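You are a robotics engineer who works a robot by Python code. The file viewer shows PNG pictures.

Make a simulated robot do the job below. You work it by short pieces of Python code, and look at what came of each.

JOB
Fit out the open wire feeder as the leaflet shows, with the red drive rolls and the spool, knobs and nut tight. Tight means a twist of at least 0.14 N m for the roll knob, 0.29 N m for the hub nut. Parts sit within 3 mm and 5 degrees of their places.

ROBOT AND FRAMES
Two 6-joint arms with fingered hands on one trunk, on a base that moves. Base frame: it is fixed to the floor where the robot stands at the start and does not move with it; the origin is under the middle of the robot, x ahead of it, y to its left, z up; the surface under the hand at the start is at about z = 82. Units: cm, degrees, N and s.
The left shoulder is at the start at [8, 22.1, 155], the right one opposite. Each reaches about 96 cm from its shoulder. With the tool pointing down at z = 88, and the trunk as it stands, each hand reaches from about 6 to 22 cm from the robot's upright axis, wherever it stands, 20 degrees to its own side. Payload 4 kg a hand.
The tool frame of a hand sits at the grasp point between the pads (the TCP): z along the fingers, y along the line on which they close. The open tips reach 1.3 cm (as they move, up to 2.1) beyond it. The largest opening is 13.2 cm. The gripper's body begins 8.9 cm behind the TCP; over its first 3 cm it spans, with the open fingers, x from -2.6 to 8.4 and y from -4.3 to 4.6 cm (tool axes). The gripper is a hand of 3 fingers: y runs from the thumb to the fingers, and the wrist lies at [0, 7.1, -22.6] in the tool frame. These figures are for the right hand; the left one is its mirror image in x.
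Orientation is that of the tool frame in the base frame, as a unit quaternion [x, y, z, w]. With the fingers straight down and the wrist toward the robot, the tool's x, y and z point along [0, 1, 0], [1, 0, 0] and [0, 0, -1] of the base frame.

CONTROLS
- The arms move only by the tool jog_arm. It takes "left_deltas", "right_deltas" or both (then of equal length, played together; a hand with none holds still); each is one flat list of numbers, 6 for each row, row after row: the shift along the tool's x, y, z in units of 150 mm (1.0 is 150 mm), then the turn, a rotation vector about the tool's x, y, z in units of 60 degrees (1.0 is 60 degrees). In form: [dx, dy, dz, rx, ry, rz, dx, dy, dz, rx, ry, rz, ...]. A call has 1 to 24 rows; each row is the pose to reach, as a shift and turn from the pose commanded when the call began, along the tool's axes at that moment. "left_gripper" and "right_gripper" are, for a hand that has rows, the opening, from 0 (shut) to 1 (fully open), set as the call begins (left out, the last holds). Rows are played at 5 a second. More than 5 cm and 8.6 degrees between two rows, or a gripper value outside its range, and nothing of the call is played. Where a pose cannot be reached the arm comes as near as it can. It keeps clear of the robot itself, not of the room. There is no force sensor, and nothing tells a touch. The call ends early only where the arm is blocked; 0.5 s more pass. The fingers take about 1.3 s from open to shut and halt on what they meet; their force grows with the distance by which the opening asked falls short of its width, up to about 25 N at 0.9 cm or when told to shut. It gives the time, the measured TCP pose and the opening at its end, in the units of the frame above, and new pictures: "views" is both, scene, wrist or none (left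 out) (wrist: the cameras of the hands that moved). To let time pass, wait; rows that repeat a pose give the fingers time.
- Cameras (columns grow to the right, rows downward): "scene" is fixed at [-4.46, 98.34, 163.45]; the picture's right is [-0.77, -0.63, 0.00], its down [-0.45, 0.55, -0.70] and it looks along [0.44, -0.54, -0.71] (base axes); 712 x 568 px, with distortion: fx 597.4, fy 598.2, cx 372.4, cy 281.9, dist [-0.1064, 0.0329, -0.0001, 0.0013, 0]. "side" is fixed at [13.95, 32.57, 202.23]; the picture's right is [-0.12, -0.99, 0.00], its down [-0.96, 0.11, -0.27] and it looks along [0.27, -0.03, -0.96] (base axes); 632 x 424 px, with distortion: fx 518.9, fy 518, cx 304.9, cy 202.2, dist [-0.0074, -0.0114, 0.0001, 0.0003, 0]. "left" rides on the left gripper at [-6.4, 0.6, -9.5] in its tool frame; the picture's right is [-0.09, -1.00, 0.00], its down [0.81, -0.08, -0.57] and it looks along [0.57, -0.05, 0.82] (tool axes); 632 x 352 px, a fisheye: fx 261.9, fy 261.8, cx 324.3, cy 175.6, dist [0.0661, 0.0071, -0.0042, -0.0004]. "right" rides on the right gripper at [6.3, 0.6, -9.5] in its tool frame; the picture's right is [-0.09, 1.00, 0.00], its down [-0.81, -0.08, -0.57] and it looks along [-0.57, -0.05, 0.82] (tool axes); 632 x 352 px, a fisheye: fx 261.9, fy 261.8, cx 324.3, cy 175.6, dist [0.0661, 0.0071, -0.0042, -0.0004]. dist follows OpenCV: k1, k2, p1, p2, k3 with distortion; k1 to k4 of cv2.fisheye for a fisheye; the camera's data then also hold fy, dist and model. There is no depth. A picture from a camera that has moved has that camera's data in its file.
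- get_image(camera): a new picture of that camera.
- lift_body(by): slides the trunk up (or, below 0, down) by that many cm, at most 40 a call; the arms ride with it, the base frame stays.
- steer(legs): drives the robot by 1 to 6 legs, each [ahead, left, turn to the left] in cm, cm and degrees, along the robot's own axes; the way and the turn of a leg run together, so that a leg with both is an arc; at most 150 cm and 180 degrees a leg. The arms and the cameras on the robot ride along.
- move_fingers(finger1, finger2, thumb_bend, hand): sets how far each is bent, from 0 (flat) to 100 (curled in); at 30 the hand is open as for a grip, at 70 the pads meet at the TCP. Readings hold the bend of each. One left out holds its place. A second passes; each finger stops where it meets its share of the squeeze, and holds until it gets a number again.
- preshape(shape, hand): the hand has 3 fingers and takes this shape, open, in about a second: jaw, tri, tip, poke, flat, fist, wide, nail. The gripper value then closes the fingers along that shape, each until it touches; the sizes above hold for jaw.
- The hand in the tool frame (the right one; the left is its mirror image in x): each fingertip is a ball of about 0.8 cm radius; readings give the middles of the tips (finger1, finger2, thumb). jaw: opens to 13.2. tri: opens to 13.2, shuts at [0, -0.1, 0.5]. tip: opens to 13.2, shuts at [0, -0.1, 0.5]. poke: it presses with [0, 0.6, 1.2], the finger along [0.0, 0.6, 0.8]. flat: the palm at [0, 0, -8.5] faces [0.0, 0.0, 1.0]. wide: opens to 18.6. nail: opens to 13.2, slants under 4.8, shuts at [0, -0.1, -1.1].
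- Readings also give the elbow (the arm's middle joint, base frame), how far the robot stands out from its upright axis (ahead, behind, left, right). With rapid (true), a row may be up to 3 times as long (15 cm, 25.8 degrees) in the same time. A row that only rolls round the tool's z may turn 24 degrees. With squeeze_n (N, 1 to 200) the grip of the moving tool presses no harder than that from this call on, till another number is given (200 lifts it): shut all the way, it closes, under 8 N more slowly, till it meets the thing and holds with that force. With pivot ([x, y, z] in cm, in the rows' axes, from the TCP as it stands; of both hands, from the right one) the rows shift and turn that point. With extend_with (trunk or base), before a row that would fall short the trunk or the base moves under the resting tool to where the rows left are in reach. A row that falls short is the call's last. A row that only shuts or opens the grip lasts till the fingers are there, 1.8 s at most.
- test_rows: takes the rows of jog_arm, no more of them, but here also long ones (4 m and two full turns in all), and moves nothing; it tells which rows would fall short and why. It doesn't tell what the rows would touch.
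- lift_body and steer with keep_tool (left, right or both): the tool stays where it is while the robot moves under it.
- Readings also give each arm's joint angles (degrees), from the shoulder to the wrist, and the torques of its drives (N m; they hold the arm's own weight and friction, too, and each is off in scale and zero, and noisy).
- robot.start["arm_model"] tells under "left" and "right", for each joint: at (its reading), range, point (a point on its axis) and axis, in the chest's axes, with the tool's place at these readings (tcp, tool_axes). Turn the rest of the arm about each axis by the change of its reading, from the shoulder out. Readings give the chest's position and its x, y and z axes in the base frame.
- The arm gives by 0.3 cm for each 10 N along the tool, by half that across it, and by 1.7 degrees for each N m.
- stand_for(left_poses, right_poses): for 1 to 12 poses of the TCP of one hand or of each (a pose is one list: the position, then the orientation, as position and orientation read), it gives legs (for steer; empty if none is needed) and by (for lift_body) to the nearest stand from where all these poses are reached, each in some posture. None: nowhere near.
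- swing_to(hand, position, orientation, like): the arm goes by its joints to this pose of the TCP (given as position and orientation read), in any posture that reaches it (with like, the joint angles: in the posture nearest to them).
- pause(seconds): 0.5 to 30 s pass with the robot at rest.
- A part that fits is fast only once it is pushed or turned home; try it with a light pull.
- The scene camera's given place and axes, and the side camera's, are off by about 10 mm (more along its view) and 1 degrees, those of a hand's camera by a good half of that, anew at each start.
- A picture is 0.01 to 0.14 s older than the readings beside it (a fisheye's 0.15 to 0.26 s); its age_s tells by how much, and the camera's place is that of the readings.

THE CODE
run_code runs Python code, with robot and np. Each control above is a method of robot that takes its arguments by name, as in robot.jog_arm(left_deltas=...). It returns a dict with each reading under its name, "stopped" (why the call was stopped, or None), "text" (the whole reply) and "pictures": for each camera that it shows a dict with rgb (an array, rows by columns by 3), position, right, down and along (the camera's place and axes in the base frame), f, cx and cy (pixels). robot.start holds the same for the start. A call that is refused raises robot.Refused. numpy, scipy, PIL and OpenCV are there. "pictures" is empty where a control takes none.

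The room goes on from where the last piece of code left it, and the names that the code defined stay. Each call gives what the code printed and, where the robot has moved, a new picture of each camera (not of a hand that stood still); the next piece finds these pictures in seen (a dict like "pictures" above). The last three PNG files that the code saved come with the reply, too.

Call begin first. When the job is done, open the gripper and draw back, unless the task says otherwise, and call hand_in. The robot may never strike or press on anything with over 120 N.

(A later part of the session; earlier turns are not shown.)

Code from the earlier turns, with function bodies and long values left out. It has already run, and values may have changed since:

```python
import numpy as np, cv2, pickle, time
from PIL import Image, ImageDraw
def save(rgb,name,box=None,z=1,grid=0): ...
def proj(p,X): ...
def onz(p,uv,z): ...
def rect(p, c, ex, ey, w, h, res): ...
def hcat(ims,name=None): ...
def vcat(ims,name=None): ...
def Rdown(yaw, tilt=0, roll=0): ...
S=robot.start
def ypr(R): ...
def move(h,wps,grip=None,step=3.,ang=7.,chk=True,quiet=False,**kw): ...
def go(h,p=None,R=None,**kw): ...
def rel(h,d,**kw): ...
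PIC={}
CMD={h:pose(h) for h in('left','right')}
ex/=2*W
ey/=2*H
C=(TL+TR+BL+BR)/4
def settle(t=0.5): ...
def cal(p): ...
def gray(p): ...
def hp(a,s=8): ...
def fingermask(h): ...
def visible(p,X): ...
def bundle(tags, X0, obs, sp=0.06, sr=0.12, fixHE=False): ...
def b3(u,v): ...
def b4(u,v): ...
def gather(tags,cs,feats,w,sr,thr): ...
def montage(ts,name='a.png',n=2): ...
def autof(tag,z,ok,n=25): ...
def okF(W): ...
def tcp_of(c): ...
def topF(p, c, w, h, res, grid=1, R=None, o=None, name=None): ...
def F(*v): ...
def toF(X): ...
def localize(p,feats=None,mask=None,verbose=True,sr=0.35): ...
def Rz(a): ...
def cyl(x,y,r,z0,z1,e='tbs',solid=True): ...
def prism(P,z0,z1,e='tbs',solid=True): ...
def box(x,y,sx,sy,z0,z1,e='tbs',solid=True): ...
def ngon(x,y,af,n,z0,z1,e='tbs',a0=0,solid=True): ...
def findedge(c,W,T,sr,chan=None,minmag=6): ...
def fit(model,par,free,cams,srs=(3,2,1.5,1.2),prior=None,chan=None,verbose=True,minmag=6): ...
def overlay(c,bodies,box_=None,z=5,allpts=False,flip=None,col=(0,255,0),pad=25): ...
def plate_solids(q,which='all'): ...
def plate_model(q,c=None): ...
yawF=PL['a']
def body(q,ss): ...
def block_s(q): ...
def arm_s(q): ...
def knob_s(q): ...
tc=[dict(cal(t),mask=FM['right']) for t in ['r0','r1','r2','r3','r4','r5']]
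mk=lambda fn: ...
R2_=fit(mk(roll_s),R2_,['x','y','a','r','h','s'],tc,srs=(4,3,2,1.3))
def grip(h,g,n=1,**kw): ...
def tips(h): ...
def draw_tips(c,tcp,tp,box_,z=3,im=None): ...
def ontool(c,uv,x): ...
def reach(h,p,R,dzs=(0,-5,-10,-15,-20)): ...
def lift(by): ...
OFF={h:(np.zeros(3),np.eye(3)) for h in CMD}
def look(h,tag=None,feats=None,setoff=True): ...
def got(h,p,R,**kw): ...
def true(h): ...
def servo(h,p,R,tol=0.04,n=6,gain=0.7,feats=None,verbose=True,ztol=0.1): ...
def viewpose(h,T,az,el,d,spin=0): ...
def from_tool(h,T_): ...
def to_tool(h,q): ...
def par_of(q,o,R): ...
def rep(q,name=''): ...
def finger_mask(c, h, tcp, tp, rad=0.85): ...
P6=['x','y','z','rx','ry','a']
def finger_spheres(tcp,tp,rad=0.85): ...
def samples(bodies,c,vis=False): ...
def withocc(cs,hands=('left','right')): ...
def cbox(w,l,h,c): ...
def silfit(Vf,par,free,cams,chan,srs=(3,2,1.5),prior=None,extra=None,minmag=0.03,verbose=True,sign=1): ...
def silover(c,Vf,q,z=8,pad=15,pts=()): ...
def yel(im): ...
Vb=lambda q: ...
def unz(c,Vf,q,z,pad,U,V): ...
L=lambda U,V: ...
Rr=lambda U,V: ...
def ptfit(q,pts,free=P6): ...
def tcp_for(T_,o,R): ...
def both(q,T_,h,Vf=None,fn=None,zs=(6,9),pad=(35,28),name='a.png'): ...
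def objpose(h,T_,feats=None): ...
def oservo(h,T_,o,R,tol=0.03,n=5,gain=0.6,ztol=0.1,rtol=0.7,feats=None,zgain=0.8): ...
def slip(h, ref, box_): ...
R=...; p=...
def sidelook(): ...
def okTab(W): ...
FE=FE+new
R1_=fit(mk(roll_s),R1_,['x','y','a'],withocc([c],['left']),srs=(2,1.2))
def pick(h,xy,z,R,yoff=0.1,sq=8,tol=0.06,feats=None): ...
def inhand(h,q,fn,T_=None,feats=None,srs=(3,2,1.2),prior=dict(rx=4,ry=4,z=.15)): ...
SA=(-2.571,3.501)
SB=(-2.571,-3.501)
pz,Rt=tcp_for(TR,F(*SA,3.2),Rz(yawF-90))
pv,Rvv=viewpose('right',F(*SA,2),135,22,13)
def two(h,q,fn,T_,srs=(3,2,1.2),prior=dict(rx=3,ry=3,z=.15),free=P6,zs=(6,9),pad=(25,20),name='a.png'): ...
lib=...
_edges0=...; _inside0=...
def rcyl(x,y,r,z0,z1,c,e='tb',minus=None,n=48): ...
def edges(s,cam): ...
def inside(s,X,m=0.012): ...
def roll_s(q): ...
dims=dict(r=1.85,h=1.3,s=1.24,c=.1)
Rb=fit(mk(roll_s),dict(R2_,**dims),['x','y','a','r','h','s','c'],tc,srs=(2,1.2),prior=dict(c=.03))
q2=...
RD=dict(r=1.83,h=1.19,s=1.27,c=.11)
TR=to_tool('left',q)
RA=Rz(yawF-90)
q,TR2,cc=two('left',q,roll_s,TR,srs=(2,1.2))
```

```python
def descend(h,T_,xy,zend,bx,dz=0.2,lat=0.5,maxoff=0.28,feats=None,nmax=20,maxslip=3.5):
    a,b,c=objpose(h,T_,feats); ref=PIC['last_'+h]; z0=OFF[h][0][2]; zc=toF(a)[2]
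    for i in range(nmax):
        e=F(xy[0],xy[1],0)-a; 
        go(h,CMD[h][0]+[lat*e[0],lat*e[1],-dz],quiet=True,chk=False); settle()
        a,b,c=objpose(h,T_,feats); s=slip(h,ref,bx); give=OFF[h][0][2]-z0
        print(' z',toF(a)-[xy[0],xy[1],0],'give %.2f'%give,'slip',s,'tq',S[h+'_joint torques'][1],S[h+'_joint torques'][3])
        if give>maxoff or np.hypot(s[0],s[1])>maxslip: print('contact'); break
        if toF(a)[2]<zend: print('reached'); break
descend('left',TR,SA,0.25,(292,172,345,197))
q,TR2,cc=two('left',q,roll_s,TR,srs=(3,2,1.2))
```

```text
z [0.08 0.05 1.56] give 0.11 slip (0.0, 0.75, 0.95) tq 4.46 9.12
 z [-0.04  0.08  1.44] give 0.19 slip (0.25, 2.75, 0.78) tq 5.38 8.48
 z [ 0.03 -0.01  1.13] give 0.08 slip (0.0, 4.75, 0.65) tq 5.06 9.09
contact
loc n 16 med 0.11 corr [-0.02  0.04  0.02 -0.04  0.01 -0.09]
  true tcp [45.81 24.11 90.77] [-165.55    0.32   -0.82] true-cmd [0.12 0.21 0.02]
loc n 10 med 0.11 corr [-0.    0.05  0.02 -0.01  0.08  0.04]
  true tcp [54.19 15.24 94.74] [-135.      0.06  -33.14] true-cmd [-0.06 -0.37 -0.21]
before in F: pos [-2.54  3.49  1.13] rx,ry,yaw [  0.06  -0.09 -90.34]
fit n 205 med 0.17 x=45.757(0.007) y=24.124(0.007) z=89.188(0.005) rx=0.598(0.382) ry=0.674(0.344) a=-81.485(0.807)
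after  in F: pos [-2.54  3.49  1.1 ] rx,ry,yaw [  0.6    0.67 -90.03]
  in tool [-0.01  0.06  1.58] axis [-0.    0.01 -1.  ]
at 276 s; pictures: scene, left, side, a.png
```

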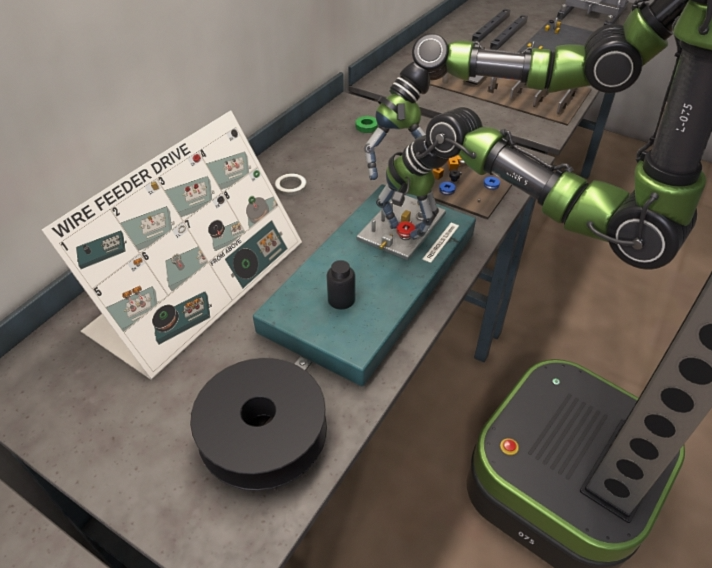

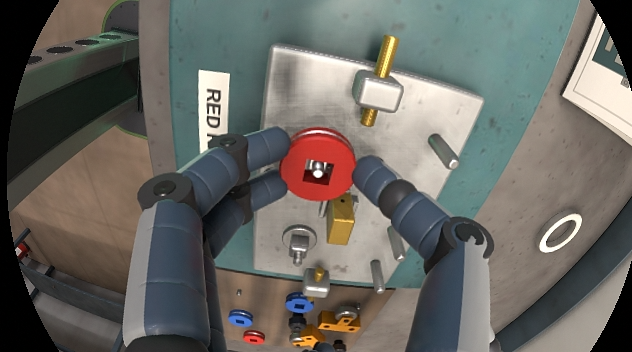

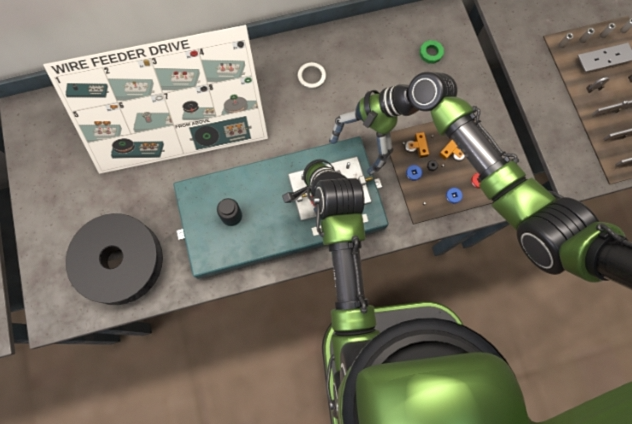

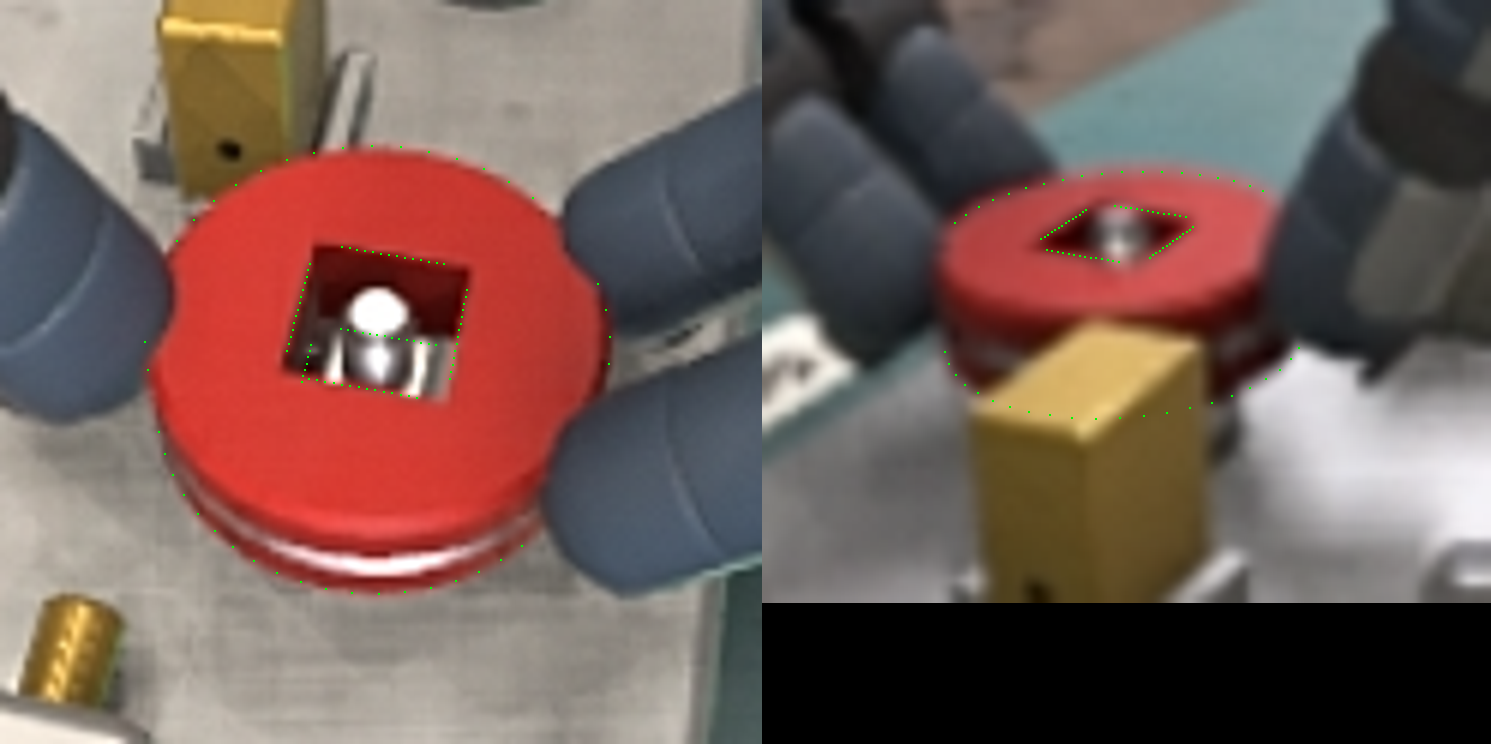

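```python
descend('left',TR,SA,0.1,(292,185,345,199),maxslip=99,maxoff=.25)
q,TR2,cc=two('left',q,roll_s,TR,srs=(3,2,1.2))
```

```text
z [-0.01 -0.03  0.95] give 0.01 slip (0.5, 0.0, 0.98) tq 4.28 8.2
 z [-0.03  0.04  0.75] give 0.02 slip (0.25, 0.25, 0.96) tq 4.07 8.1
 z [-0.05  0.01  0.67] give 0.13 slip (0.25, 0.25, 0.93) tq 3.38 8.22
 z [-0.03  0.07  0.44] give 0.10 slip (3.75, 2.75, 0.73) tq 4.44 7.69
 z [-0.04  0.04  0.4 ] give 0.26 slip (3.25, 2.75, 0.77) tq 2.58 6.62
contact
loc n 13 med 0.13 corr [-0.14 -0.12 -0.02 -0.04  0.01 -0.08]
  true tcp [45.74 24.15 90.03] [-165.59    0.26   -0.88] true-cmd [0.   0.28 0.29]
loc n 10 med 0.09 corr [-0.01  0.05  0.01 -0.03  0.09  0.03]
  true tcp [54.18 15.25 94.74] [-135.01    0.04  -33.14] true-cmd [-0.07 -0.36 -0.22]
before in F: pos [-2.61  3.55  0.4 ] rx,ry,yaw [ -0.01  -0.04 -90.37]
fit n 195 med 0.18 x=45.700(0.006) y=24.175(0.007) z=88.499(0.007) rx=-0.506(0.371) ry=0.232(0.322) a=-82.422(0.839)
after  in F: pos [-2.59  3.55  0.41] rx,ry,yaw [ -0.51   0.23 -90.96]
  in tool [-0.01  0.04  1.53] axis [-0.01 -0.01 -1.  ]
at 281 s; pictures: scene, left, side, a.png
```

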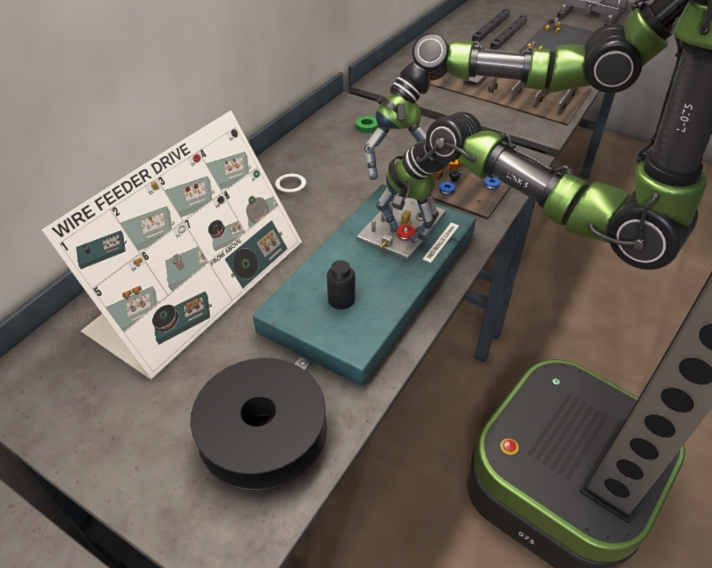

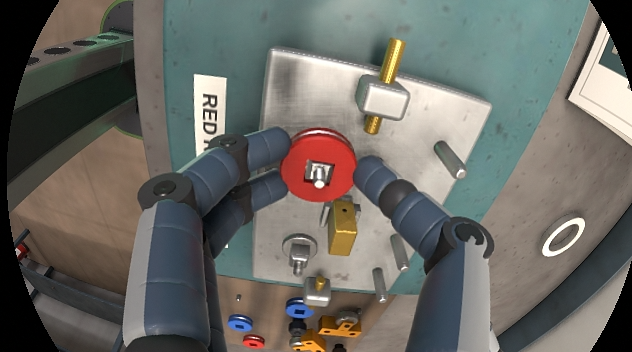

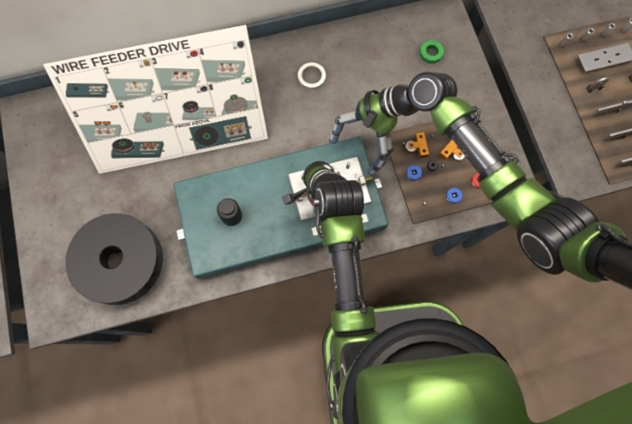

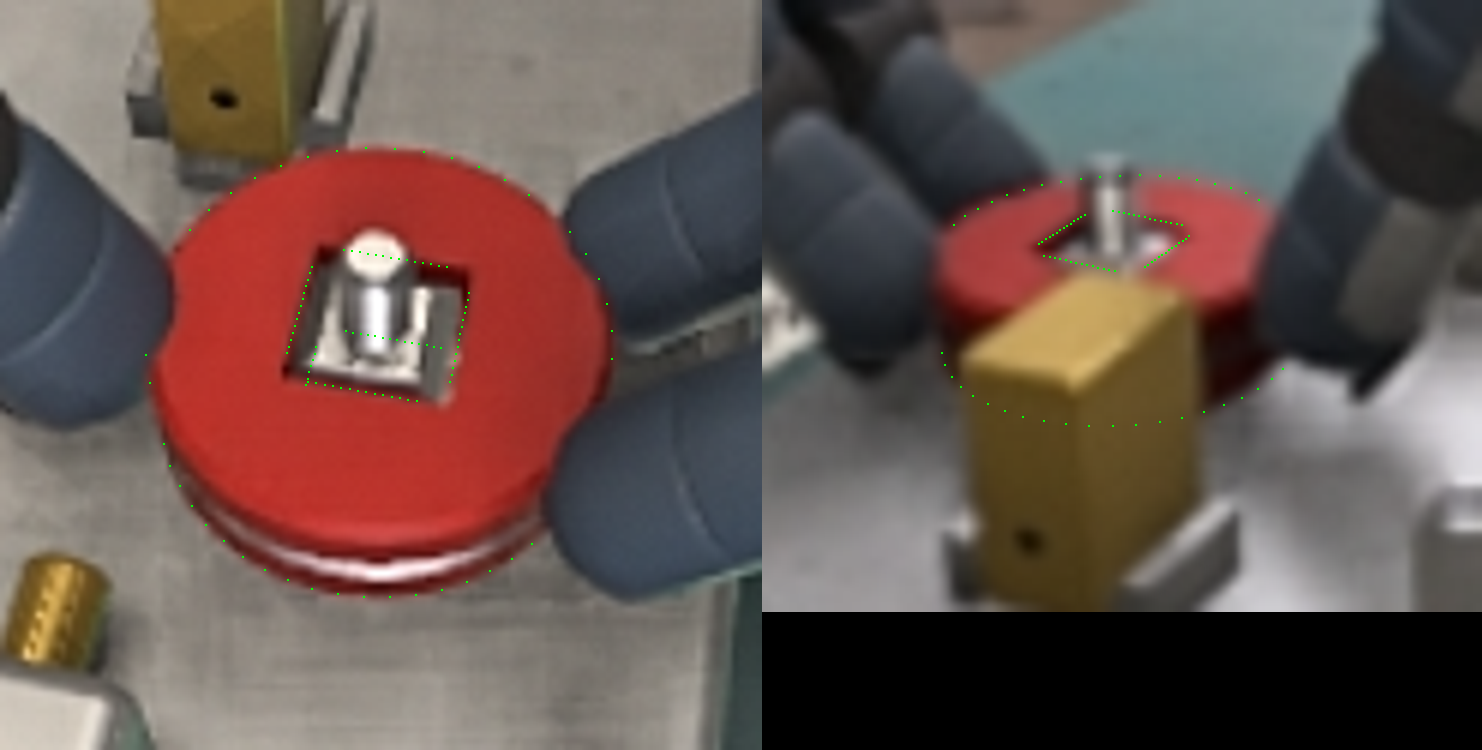

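```python
rel('left',[0,0,0.15],quiet=True,chk=False); grip('left',0.33,n=2)
rel('left',[0,0,4],step=1); settle(); look('left')
move('right',[(pv+[3,-8,4],Rvv),([56,-18,106],Rdown(-115,0,0)),([50,-46,108],Rdown(-125,0,10))])
R2_=dict(Rb,**RD); R2_['z']=Rb['z']+Rb['h']-RD['h']
move('left',[([46,6,96],Rdown(-155)),([47.8,-15.8,91],Rdown(-154)),([R2_['x'],R2_['y'],86.3],Rdown(-154))],grip=.36); settle()
c=look('left'); cc=withocc([c],['left']); q=fit(mk(roll_s),R2_,['x','y','a'],cc,srs=(3,2,1.2))
overlay(cc[0],mk(roll_s)(q),z=5,pad=40).save('a.png')
```

```text
left t284.3 p [45.76 24.21 94.02] ypr [-165.46    0.26   -0.78] w 4.29 | meas-cmd [0.03 0.34 0.12] [-0.23 -0.02 -0.23] q [-0.4, -11.1, 0.0, 114.6, -11.4, -64.6, -164.1]
loc n 18 med 0.08 corr [-0.06 -0.02 -0.06 -0.02  0.01 -0.07]
  true tcp [45.8  24.08 94.04] [-165.55    0.29   -0.8 ] true-cmd [0.06 0.21 0.15]
right t289.9 p [ 49.9  -46.04 107.82] ypr [-124.93    0.12    9.95] w 9.12 | meas-cmd [-0.1  -0.04 -0.18] [ 0.13 -0.03  0.07] q [38.7, 15.0, 0.0, 108.1, 43.8, -109.6, 103.0]
left t294.5 p [ 47.9  -15.33  86.61] ypr [-154.42    0.12    0.19] w 4.68 | meas-cmd [0.08 0.45 0.31] [-0.12 -0.19 -0.42] q [-50.5, 24.1, 0.0, 58.8, -40.3, -75.5, -95.7]
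loc n 8 med 0.11 corr [ 0.01 -0.23  0.06 -0.03 -0.06  0.02]
  true tcp [ 47.96 -15.43  86.54] [-154.24    0.18    0.34] true-cmd [0.14 0.35 0.24]
fit n 130 med 0.14 x=47.912(0.004) y=-15.762(0.004) a=13.231(0.738)
at 295 s; pictures: scene, right, left, side, a.png
```

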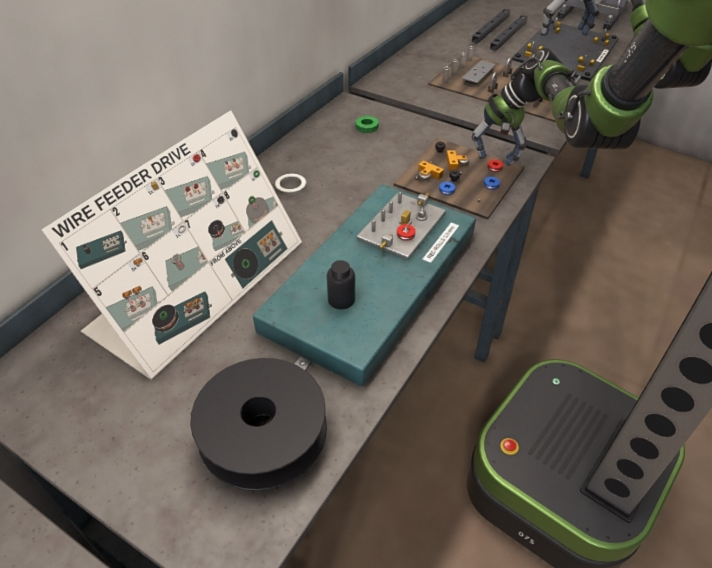

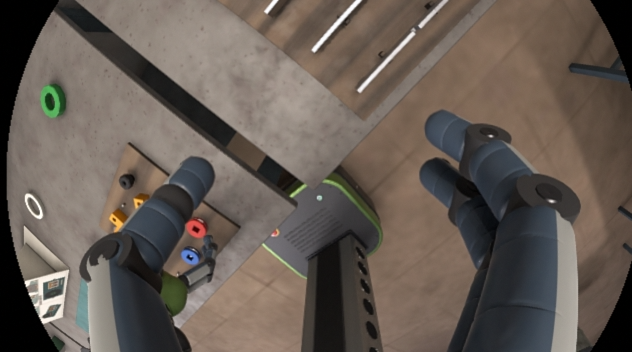

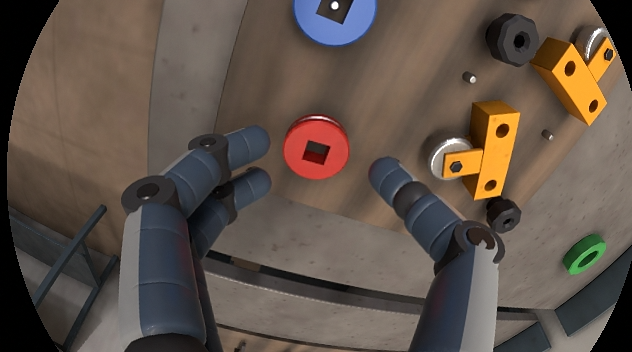

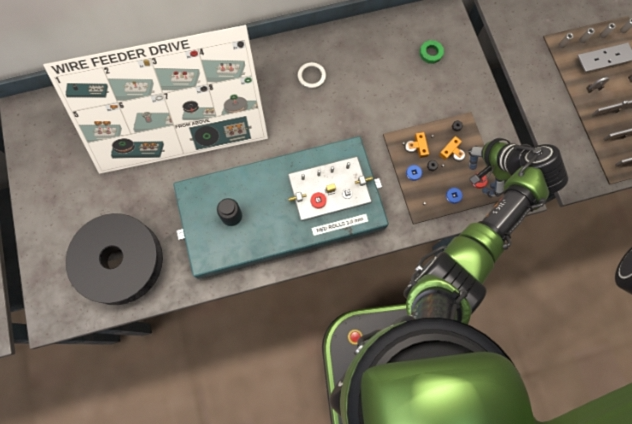

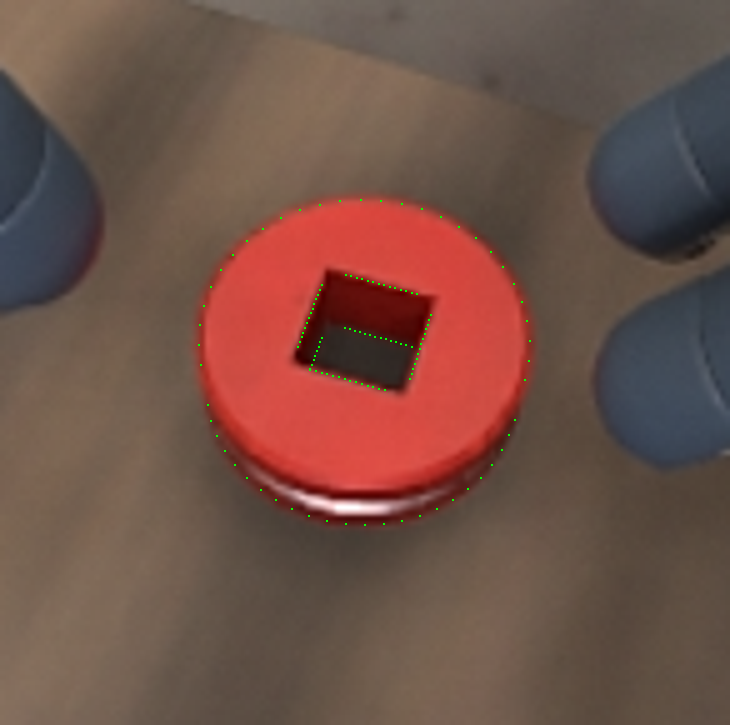

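```python
R2_=q; PIC['tl2']=PIC['last_left']
fl=[('tl2',X) for t,X in FE if X[1]<7 and X[2]<85]+[('tl2',np.array([R2_['x'],R2_['y'],83.82]))]+[('tl2',onz(c,u,82.54)[0]) for u in[(468,74),(546,132)]]
pick('left',(R2_['x'],R2_['y']),84.3,Rdown(-154),feats=fl)
q,TR,cc=inhand('left',R2_,roll_s,feats=fl)
rel('left',[0,0,2.5],step=.6); settle(); tips('left')
q,TR,cc=inhand('left',q,roll_s,TR,feats=fl)
overlay(cc[0],mk(roll_s)(q),z=6,pad=30).save('a.png')
```

```text
os 0 err(F) [ 0.07  0.14 -0.16] [-0.3  -0.07 -0.13]
  os 1 err(F) [-0.05  0.11  0.03] [-0.37 -0.1  -0.15]
  os 0 err(F) [-0.05  0.11 -0.27] [-0.37 -0.1  -0.14]
  os 1 err(F) [ 0.07  0.1  -0.06] [-0.34 -0.07 -0.14]
  os 2 err(F) [-0.11 -0.07 -0.08] [-0.33 -0.08 -0.15]
  os 3 err(F) [-0.05  0.02  0.  ] [-0.36 -0.06 -0.15]
left jaw w 3.01 bend [61.0, 61.0, 61.0] tips [[-1.23, 2.3, 0.52], [1.16, 2.22, 0.6], [-0.01, -2.25, 0.39]]
loc n 12 med 0.18 corr [ 0.04 -0.08  0.02 -0.03 -0.08  0.03]
  true tcp [ 48.06 -15.72  84.28] [-153.88    0.01   -0.33] true-cmd [0.22 0.16 0.19]
fit n 115 med 0.08 x=47.923(0.018) y=-15.758(0.023) z=82.657(0.037) rx=0.003(0.309) ry=-1.134(0.507) a=13.731(0.624)
  in tool [-0.01  0.14  1.63] axis [-0.01  0.02 -1.  ]
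left t304.7 p [ 47.86 -15.53  86.63] ypr [-154.01   -0.15   -0.45] w 3.01 | meas-cmd [0.02 0.35 0.04] [ 0.12  0.02 -0.25] q [-50.7, 24.9, 0.0, 57.8, -40.2, -76.2, -95.6]
left jaw w 3.01 bend [61.0, 61.0, 61.0] tips [[-1.23, 2.3, 0.52], [1.16, 2.22, 0.6], [-0.01, -2.25, 0.39]]
loc n 17 med 0.09 corr [ 0.06 -0.06  0.06 -0.09 -0.13  0.15]
  true tcp [ 47.89 -15.71  86.7 ] [-153.87   -0.     -0.34] true-cmd [0.06 0.17 0.1 ]
fit n 116 med 0.09 x=47.772(0.017) y=-15.751(0.024) z=85.062(0.039) rx=0.086(0.283) ry=-1.810(0.404) a=13.736(0.594)
  in tool [-0.01  0.13  1.63] axis [-0.01  0.03 -1.  ]
at 305 s; pictures: scene, left, side, a.png
```

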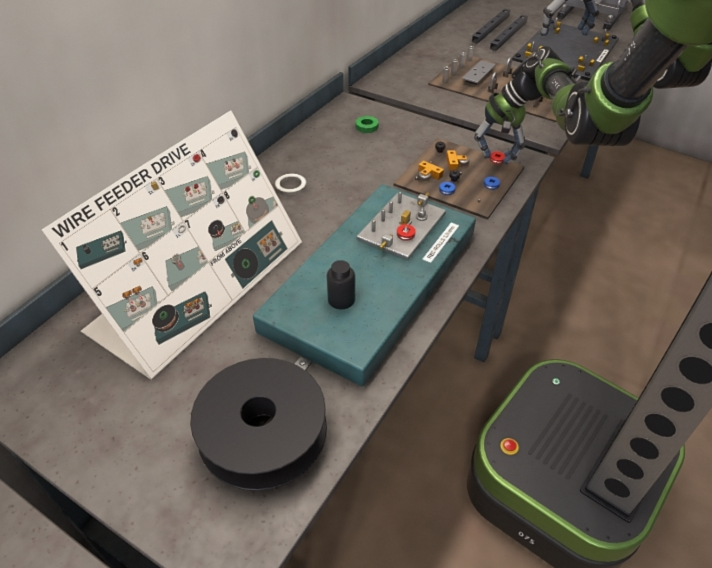

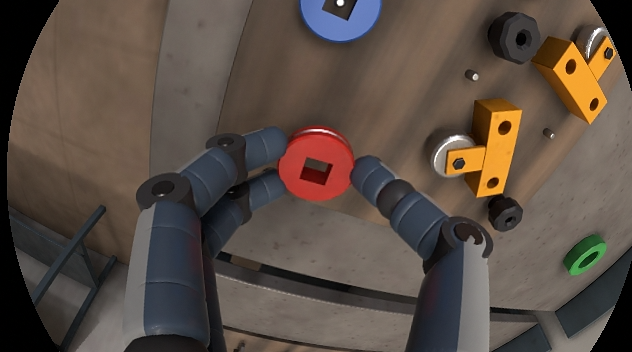

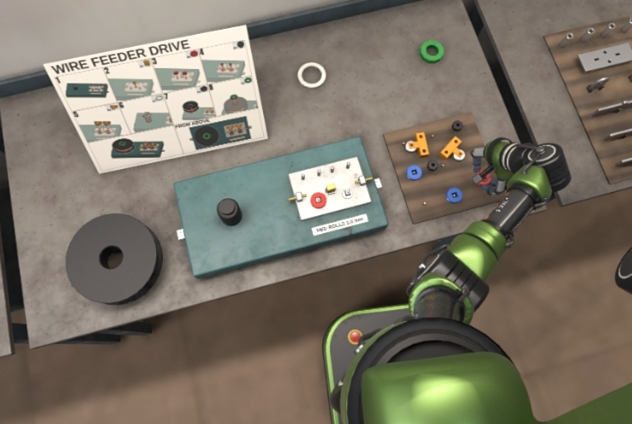

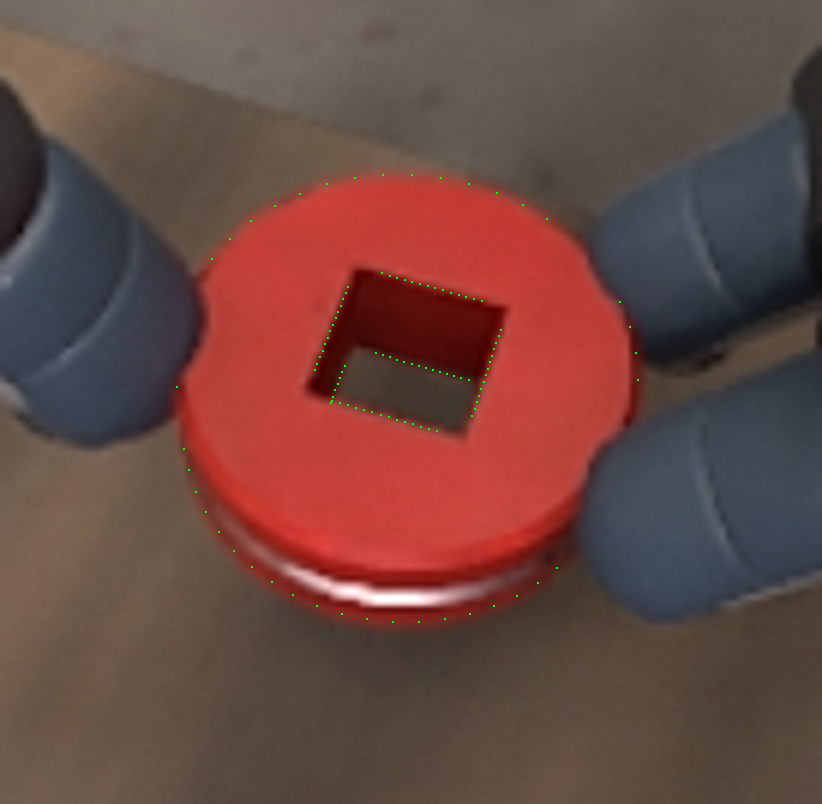

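```python
RB=Rz(yawF)
pz,Rt=tcp_for(TR,F(*SB,3.4),RB); print(ypr(Rt))
move('left',[([47.8,-14,93],Rdown(-154)),([47,4,96.5],Rdown(-156)),(pz+[0,0,2],Rt)],step=2.5,ang=6)
settle(); look('left'); got('left',pz,Rt,step=1)
pv,Rvv=viewpose('right',F(*SB,2),140,24,13)
move('right',[([56,-22,104],Rdown(-118,0,0)),(pv+[3,-8,4],Rvv),(pv,Rvv)],grip=0.7); settle()
q,TR,cc=two('left',q,roll_s,TR)
```

```text
[-159.06   -1.79   -0.64]
left t309.2 p [47.03 17.3  95.35] ypr [-158.96   -1.75   -0.33] w 2.76 | meas-cmd [0.09 0.06 0.23] [-0.28 -0.15  0.11] q [-12.3, -6.1, 0.0, 112.4, -21.0, -74.0, -146.9]
loc n 31 med 0.12 corr [ 0.03 -0.14 -0.01 -0.04 -0.05  0.03]
  true tcp [47.12 17.27 95.37] [-159.     -1.56   -0.38] true-cmd [0.17 0.03 0.25]
left t310.9 p [46.8  17.27 93.19] ypr [-158.79   -1.86   -1.09] w 2.83 | meas-cmd [0.03 0.06 0.32] [ 0.23 -0.08  0.32] q [-12.6, -6.6, 0.0, 109.2, -21.9, -71.0, -145.4]
right t316.5 p [55.9   9.22 95.28] ypr [-129.86   -0.19  -30.79] w 9.12 | meas-cmd [ 0.04 -0.35 -0.1 ] [-0.28 -0.05  0.14] q [-19.6, 27.9, 0.0, 62.1, 45.2, -69.2, 152.3]
loc n 24 med 0.09 corr [ 0.06 -0.04 -0.03  0.08 -0.03  0.08]
  true tcp [46.9  17.41 93.09] [-159.02   -1.84   -0.88] true-cmd [0.13 0.2  0.22]
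loc n 13 med 0.07 corr [-0.03 -0.03 -0.05  0.04 -0.02  0.02]
  true tcp [55.82  9.25 95.09] [-129.97   -0.15  -30.86] true-cmd [-0.05 -0.33 -0.29]
before in F: pos [-2.59 -3.32  3.37] rx,ry,yaw [0.22 0.1  0.03]
fit n 217 med 0.13 x=46.695(0.005) y=17.429(0.005) z=91.484(0.005) rx=0.330(0.234) ry=1.730(0.290) a=8.605(0.619)
after  in F: pos [-2.61 -3.27  3.4 ] rx,ry,yaw [0.33 1.73 0.06]
  in tool [-0.07  0.13  1.61] axis [-0.  0. -1.]
at 317 s; pictures: scene, right, left, side, a.png
```

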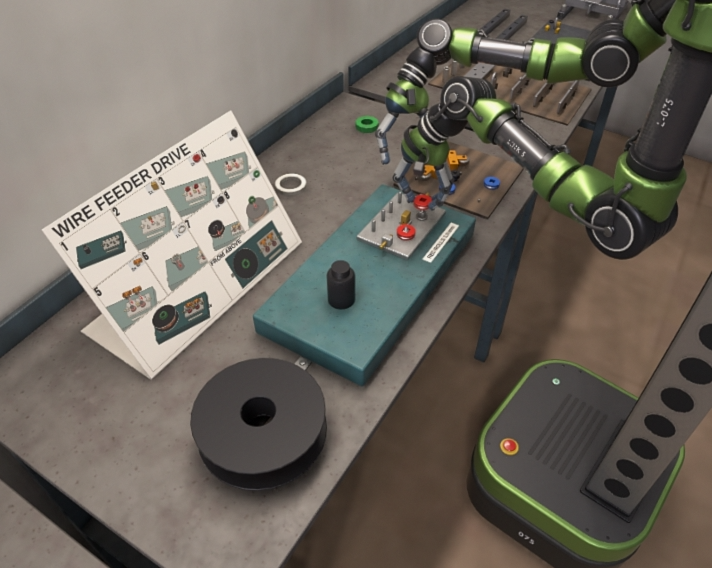

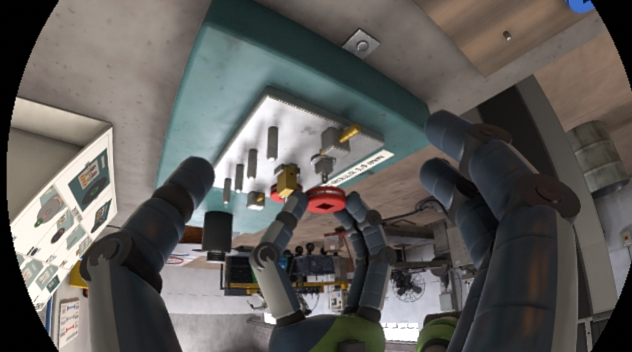

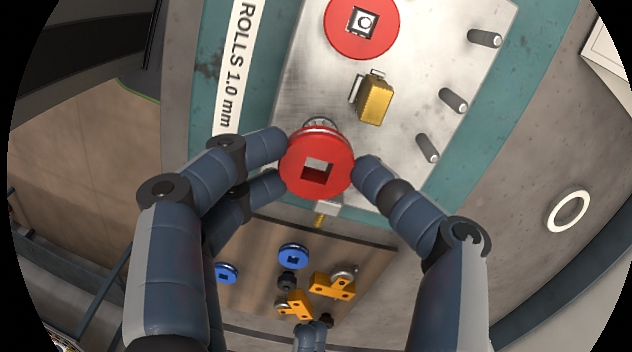

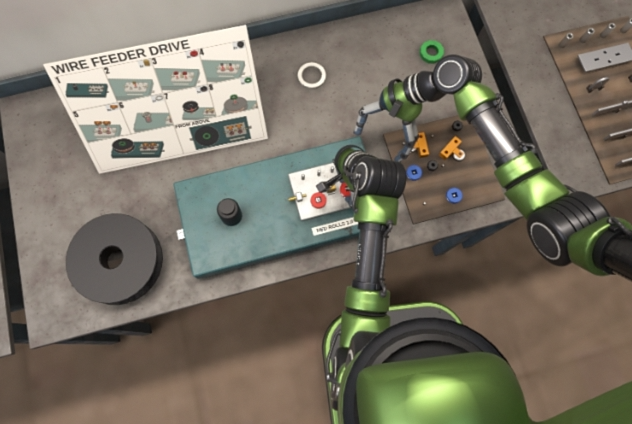

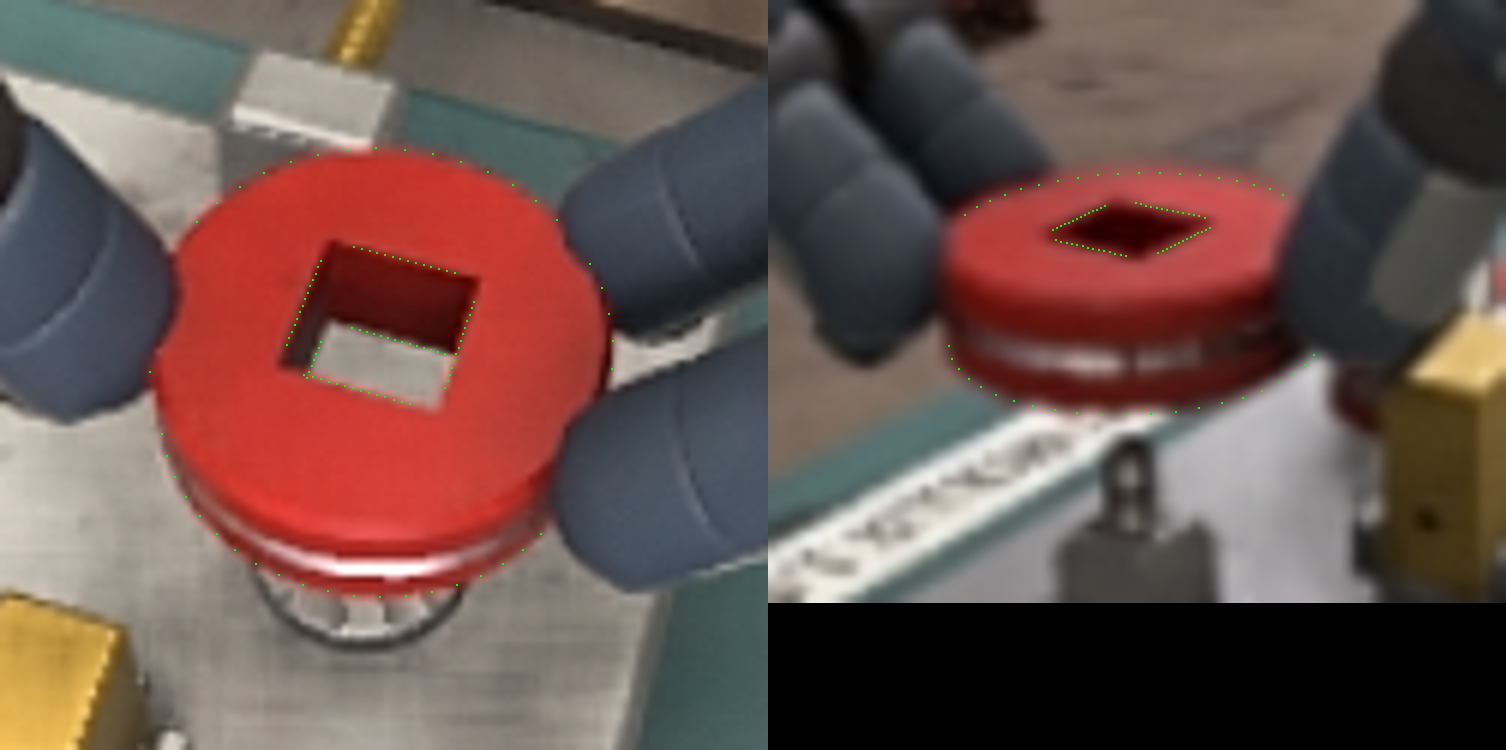

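```python
oservo('left',TR,F(*SB,2.65),RB,tol=.08,n=2,gain=.8,ztol=.2)
oservo('left',TR,F(*SB,1.75),RB,tol=.05,n=4,ztol=.12)
descend('left',TR,SB,0.15,(292,185,345,199),maxslip=99,maxoff=.27); tips('left')
q,TR2,cc=two('left',q,roll_s,TR,srs=(3,2,1.2))
```

```text
os 0 err(F) [ 0.04 -0.23 -0.75] [-0.32 -1.73 -0.07]
  os 1 err(F) [0.09 0.02 0.03] [-0.06 -0.71 -0.07]
  os 2 err(F) [ 0.03  0.06 -0.09] [ 0.19 -0.07 -0.06]
  os 0 err(F) [ 0.03  0.06 -0.98] [ 0.19 -0.07 -0.06]
  os 1 err(F) [ 0.02  0.03 -0.2 ] [ 0.15 -0.1  -0.06]
  os 2 err(F) [-0.03 -0.09 -0.1 ] [ 0.19 -0.1  -0.06]
  os 3 err(F) [-0.04 -0.06  0.01] [ 0.13 -0.02 -0.07]
  os 4 err(F) [ 0.03  0.01 -0.  ] [ 0.19 -0.04 -0.07]
 z [-0.05  0.04  1.47] give -0.08 slip (-2.5, -1.0, 0.71) tq 6.94 8.18
 z [-0.01 -0.01  1.38] give 0.03 slip (-2.25, -1.0, 0.73) tq 5.81 8.43
 z [ 0.06 -0.01  1.19] give 0.04 slip (-3.5, -1.25, 0.71) tq 7.01 9.19
 z [ 0.   -0.02  0.96] give 0.01 slip (-3.5, -1.25, 0.69) tq 6.67 8.44
 z [-0.01  0.    0.7 ] give -0.05 slip (-3.75, -1.0, 0.69) tq 6.23 8.93
 z [0.05 0.08 0.53] give -0.02 slip (-3.75, -0.25, 0.66) tq 5.81 8.68
 z [-0.02  0.02  0.38] give 0.03 slip (-1.0, 0.5, 0.58) tq 5.86 7.74
 z [0.   0.01 0.32] give 0.17 slip (-0.25, 1.5, 0.59) tq 4.36 6.17
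 z [0.03 0.01 0.26] give 0.31 slip (0.25, 2.25, 0.57) tq 4.36 5.75
contact
left jaw w 2.93 bend [61.0, 61.0, 62.0] tips [[-1.23, 2.3, 0.52], [1.16, 2.22, 0.6], [0.03, -2.22, 0.44]]
loc n 20 med 0.07 corr [-0.03 -0.04  0.02  0.12  0.04  0.11]
  true tcp [46.95 17.21 89.96] [-158.99   -0.23   -0.01] true-cmd [0.1  0.22 0.47]
loc n 16 med 0.16 corr [ 0.03 -0.04 -0.03  0.01  0.04  0.06]
  true tcp [55.83  9.24 95.12] [-129.93   -0.2   -30.87] true-cmd [-0.04 -0.33 -0.25]
before in F: pos [-2.55 -3.49  0.26] rx,ry,yaw [-0.17 -0.02  0.11]
fit n 192 med 0.15 x=46.752(0.007) y=17.234(0.007) z=88.495(0.006) rx=-0.129(0.324) ry=-0.101(0.357) a=9.400(0.658)
after  in F: pos [-2.58 -3.47  0.41] rx,ry,yaw [-0.13 -0.1   0.86]
  in tool [-0.1   0.17  1.46] axis [-0.    0.01 -1.  ]
at 335 s; pictures: scene, left, side, a.png
```

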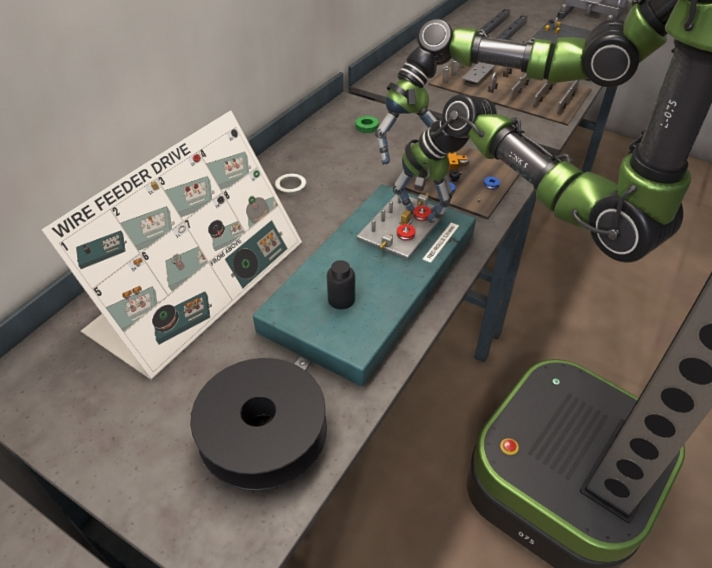

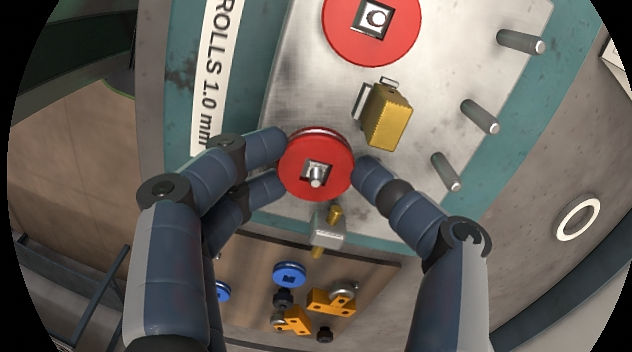

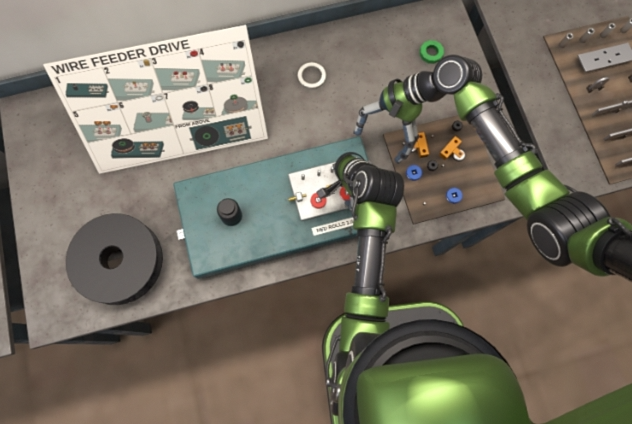

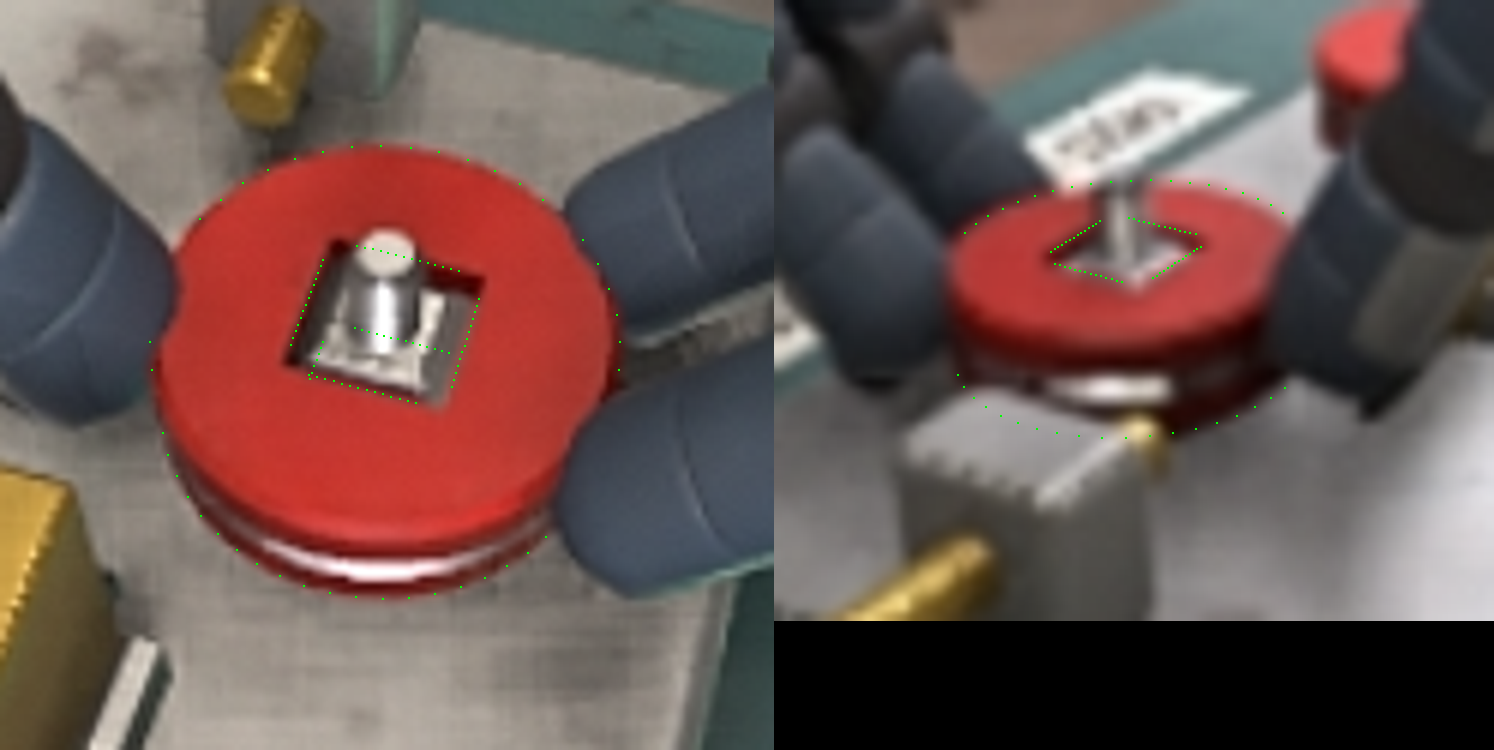

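```python
rel('left',[0,0,0.25],quiet=True,chk=False); grip('left',0.32,n=2)
rel('left',[0,0,4],step=1); settle(); look('left','rolls_done')
go('left',F(-2.5,8,9),Rdown(-150))
go('right',pv+[3,-8,4],Rvv)
p,R=viewpose('right',[52.7,-4.9,84],160,25,6); go('right',p+[0,0,4],R,grip=1.0); go('right',p,R); settle(); ck1=look('right','k1')
p,R=viewpose('right',[62.7,-12.7,84],150,40,5); go('right',p+[0,0,3],R); go('right',p,R); settle(); ck2=look('right','k2')
hcat([save(ck1['rgb'][::-1,::-1],None,(257,126,357,226),6),save(ck2['rgb'][::-1,::-1],None,(257,126,357,226),6)],'a.png')
c=cal('l2'); Image.fromarray(rect(PIC['leaf0'],C+ex*15+ey*-7,ex,ey,12,10,60)).save('b.png')
Image.fromarray(rect(PIC['l5'],C+ex*15+ey*-7,ex,ey,12,10,70)).save('b.png')
```

```text
left t337.9 p [46.86 17.15 93.95] ypr [-158.97   -0.25    0.04] w 4.13 | meas-cmd [0.01 0.17 0.21] [-0.24 -0.    0.27] q [-13.2, -7.5, 0.0, 111.2, -22.5, -70.5, -144.6]
loc n 29 med 0.12 corr [-0.01 -0.02  0.01  0.03 -0.01  0.02]
  true tcp [46.89 17.11 93.89] [-159.03   -0.32   -0.04] true-cmd [0.04 0.13 0.15]
left t340.0 p [45.13 28.59 96.88] ypr [-150.26   -0.04    0.16] w 4.13 | meas-cmd [ 0.   -0.   -0.21] [-0.16 -0.04 -0.26] q [5.4, -10.0, 0.0, 118.7, -16.2, -71.9, -155.7]
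right t341.3 p [58.69  1.25 99.3 ] ypr [-129.89   -0.08  -30.82] w 9.12 | meas-cmd [-0.17 -0.32 -0.08] [-0.18 -0.08  0.11] q [-10.9, 28.6, 0.0, 67.8, 46.2, -79.9, 150.6]
right t342.9 p [57.34 -6.92 90.35] ypr [-109.95    0.09  -30.26] w 13.13 | meas-cmd [-0.47 -0.16 -0.19] [0.18 0.21 0.05] q [-4.5, 36.4, 0.0, 39.7, 48.3, -85.6, 117.5]
IK trouble row 1 of 2 [57.81 -6.76 86.54] [-110.    0.  -30.] [ -4.86  47.18   0.    12.1   50.74 -72.88 104.15] err 0.68
Traceback (most recent call last):
  File "code56", line 5, in <module>
    p,R=viewpose('right',[52.7,-4.9,84],160,25,6); go('right',p+[0,0,4],R,grip=1.0); go('right',p,R); settle(); ck1=look('right','k1')
                                                                                     ~~^^^^^^^^^^^^^
RuntimeError: ik
at 343 s; pictures: scene, right, left, side
```

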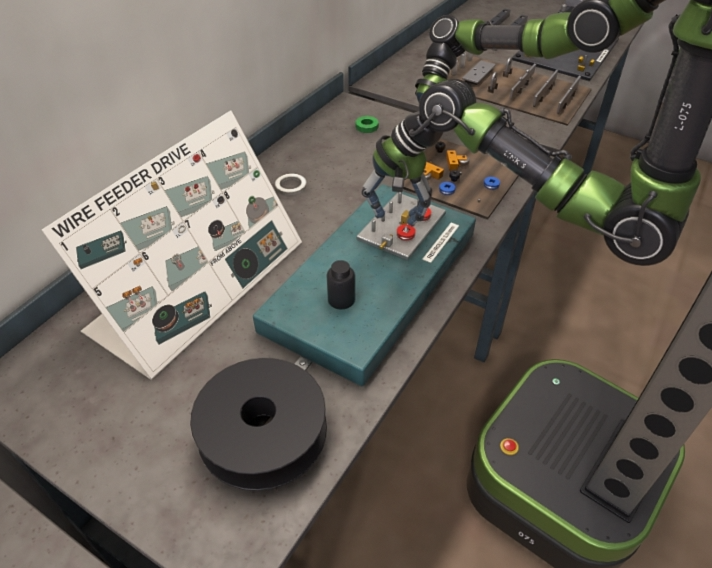

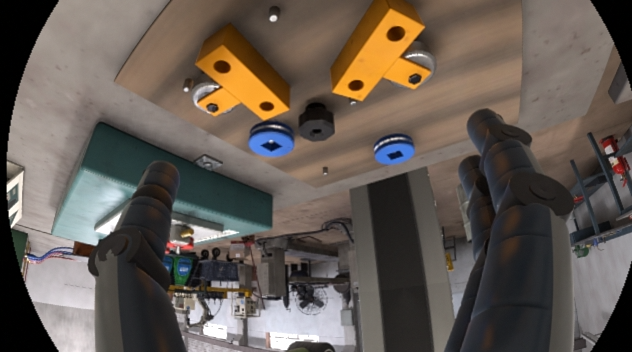

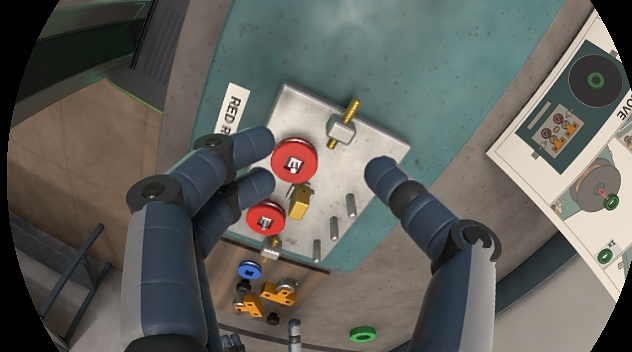

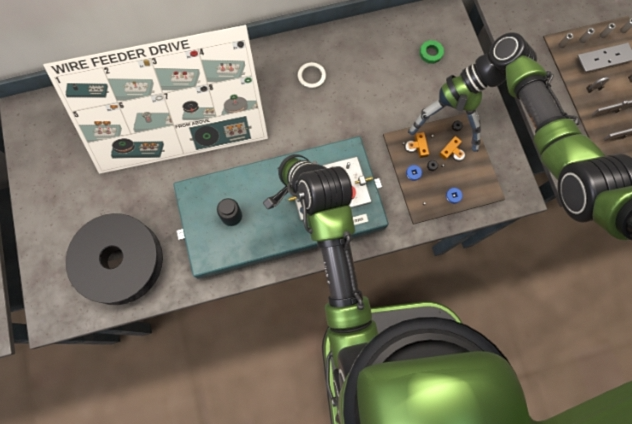

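```python
settle(); ck1=look('right','k1')
def bright(rgb,g=0.55): return (255*(np.asarray(rgb)/255.)**g).astype(np.uint8)
K1=dict(x=52.68,y=-4.88,z=82.6,a=0,af=2.45,h0=.9,h1=2.05,af2=2.0,h=2.3,hr=.4,nr=.8,rx=0,ry=0)
def crop(c,X,w=32,z=8,g=.55,flip=False):
    u,v=proj(c,X)[0]; im=save(bright(c['rgb'],g),None,(u-w,v-w,u+w,v+w),z); return im.rotate(180) if flip else im
vcat([hcat([crop(ck1,[52.68,-4.88,84],flip=True),crop(cal('tl2'),[52.68,-4.88,84],flip=True)]),hcat([crop(cal('tl1'),[52.68,-4.88,84],flip=True),crop(cal('r4'),[62.7,-12.7,84])])],'a.png')
save(PIC['l5']['rgb'][::-1,::-1],'b.png',(300,0,450,110),7)
```

```text
loc n 12 med 0.41 corr [-0.01 -0.   -0.06  0.    0.03 -0.03]
  true tcp [57.49 -7.08 90.32] [-110.04   -0.19  -30.23] true-cmd [-0.32 -0.32 -0.21]
at 343 s; pictures: scene, side, a.png, b.png
```

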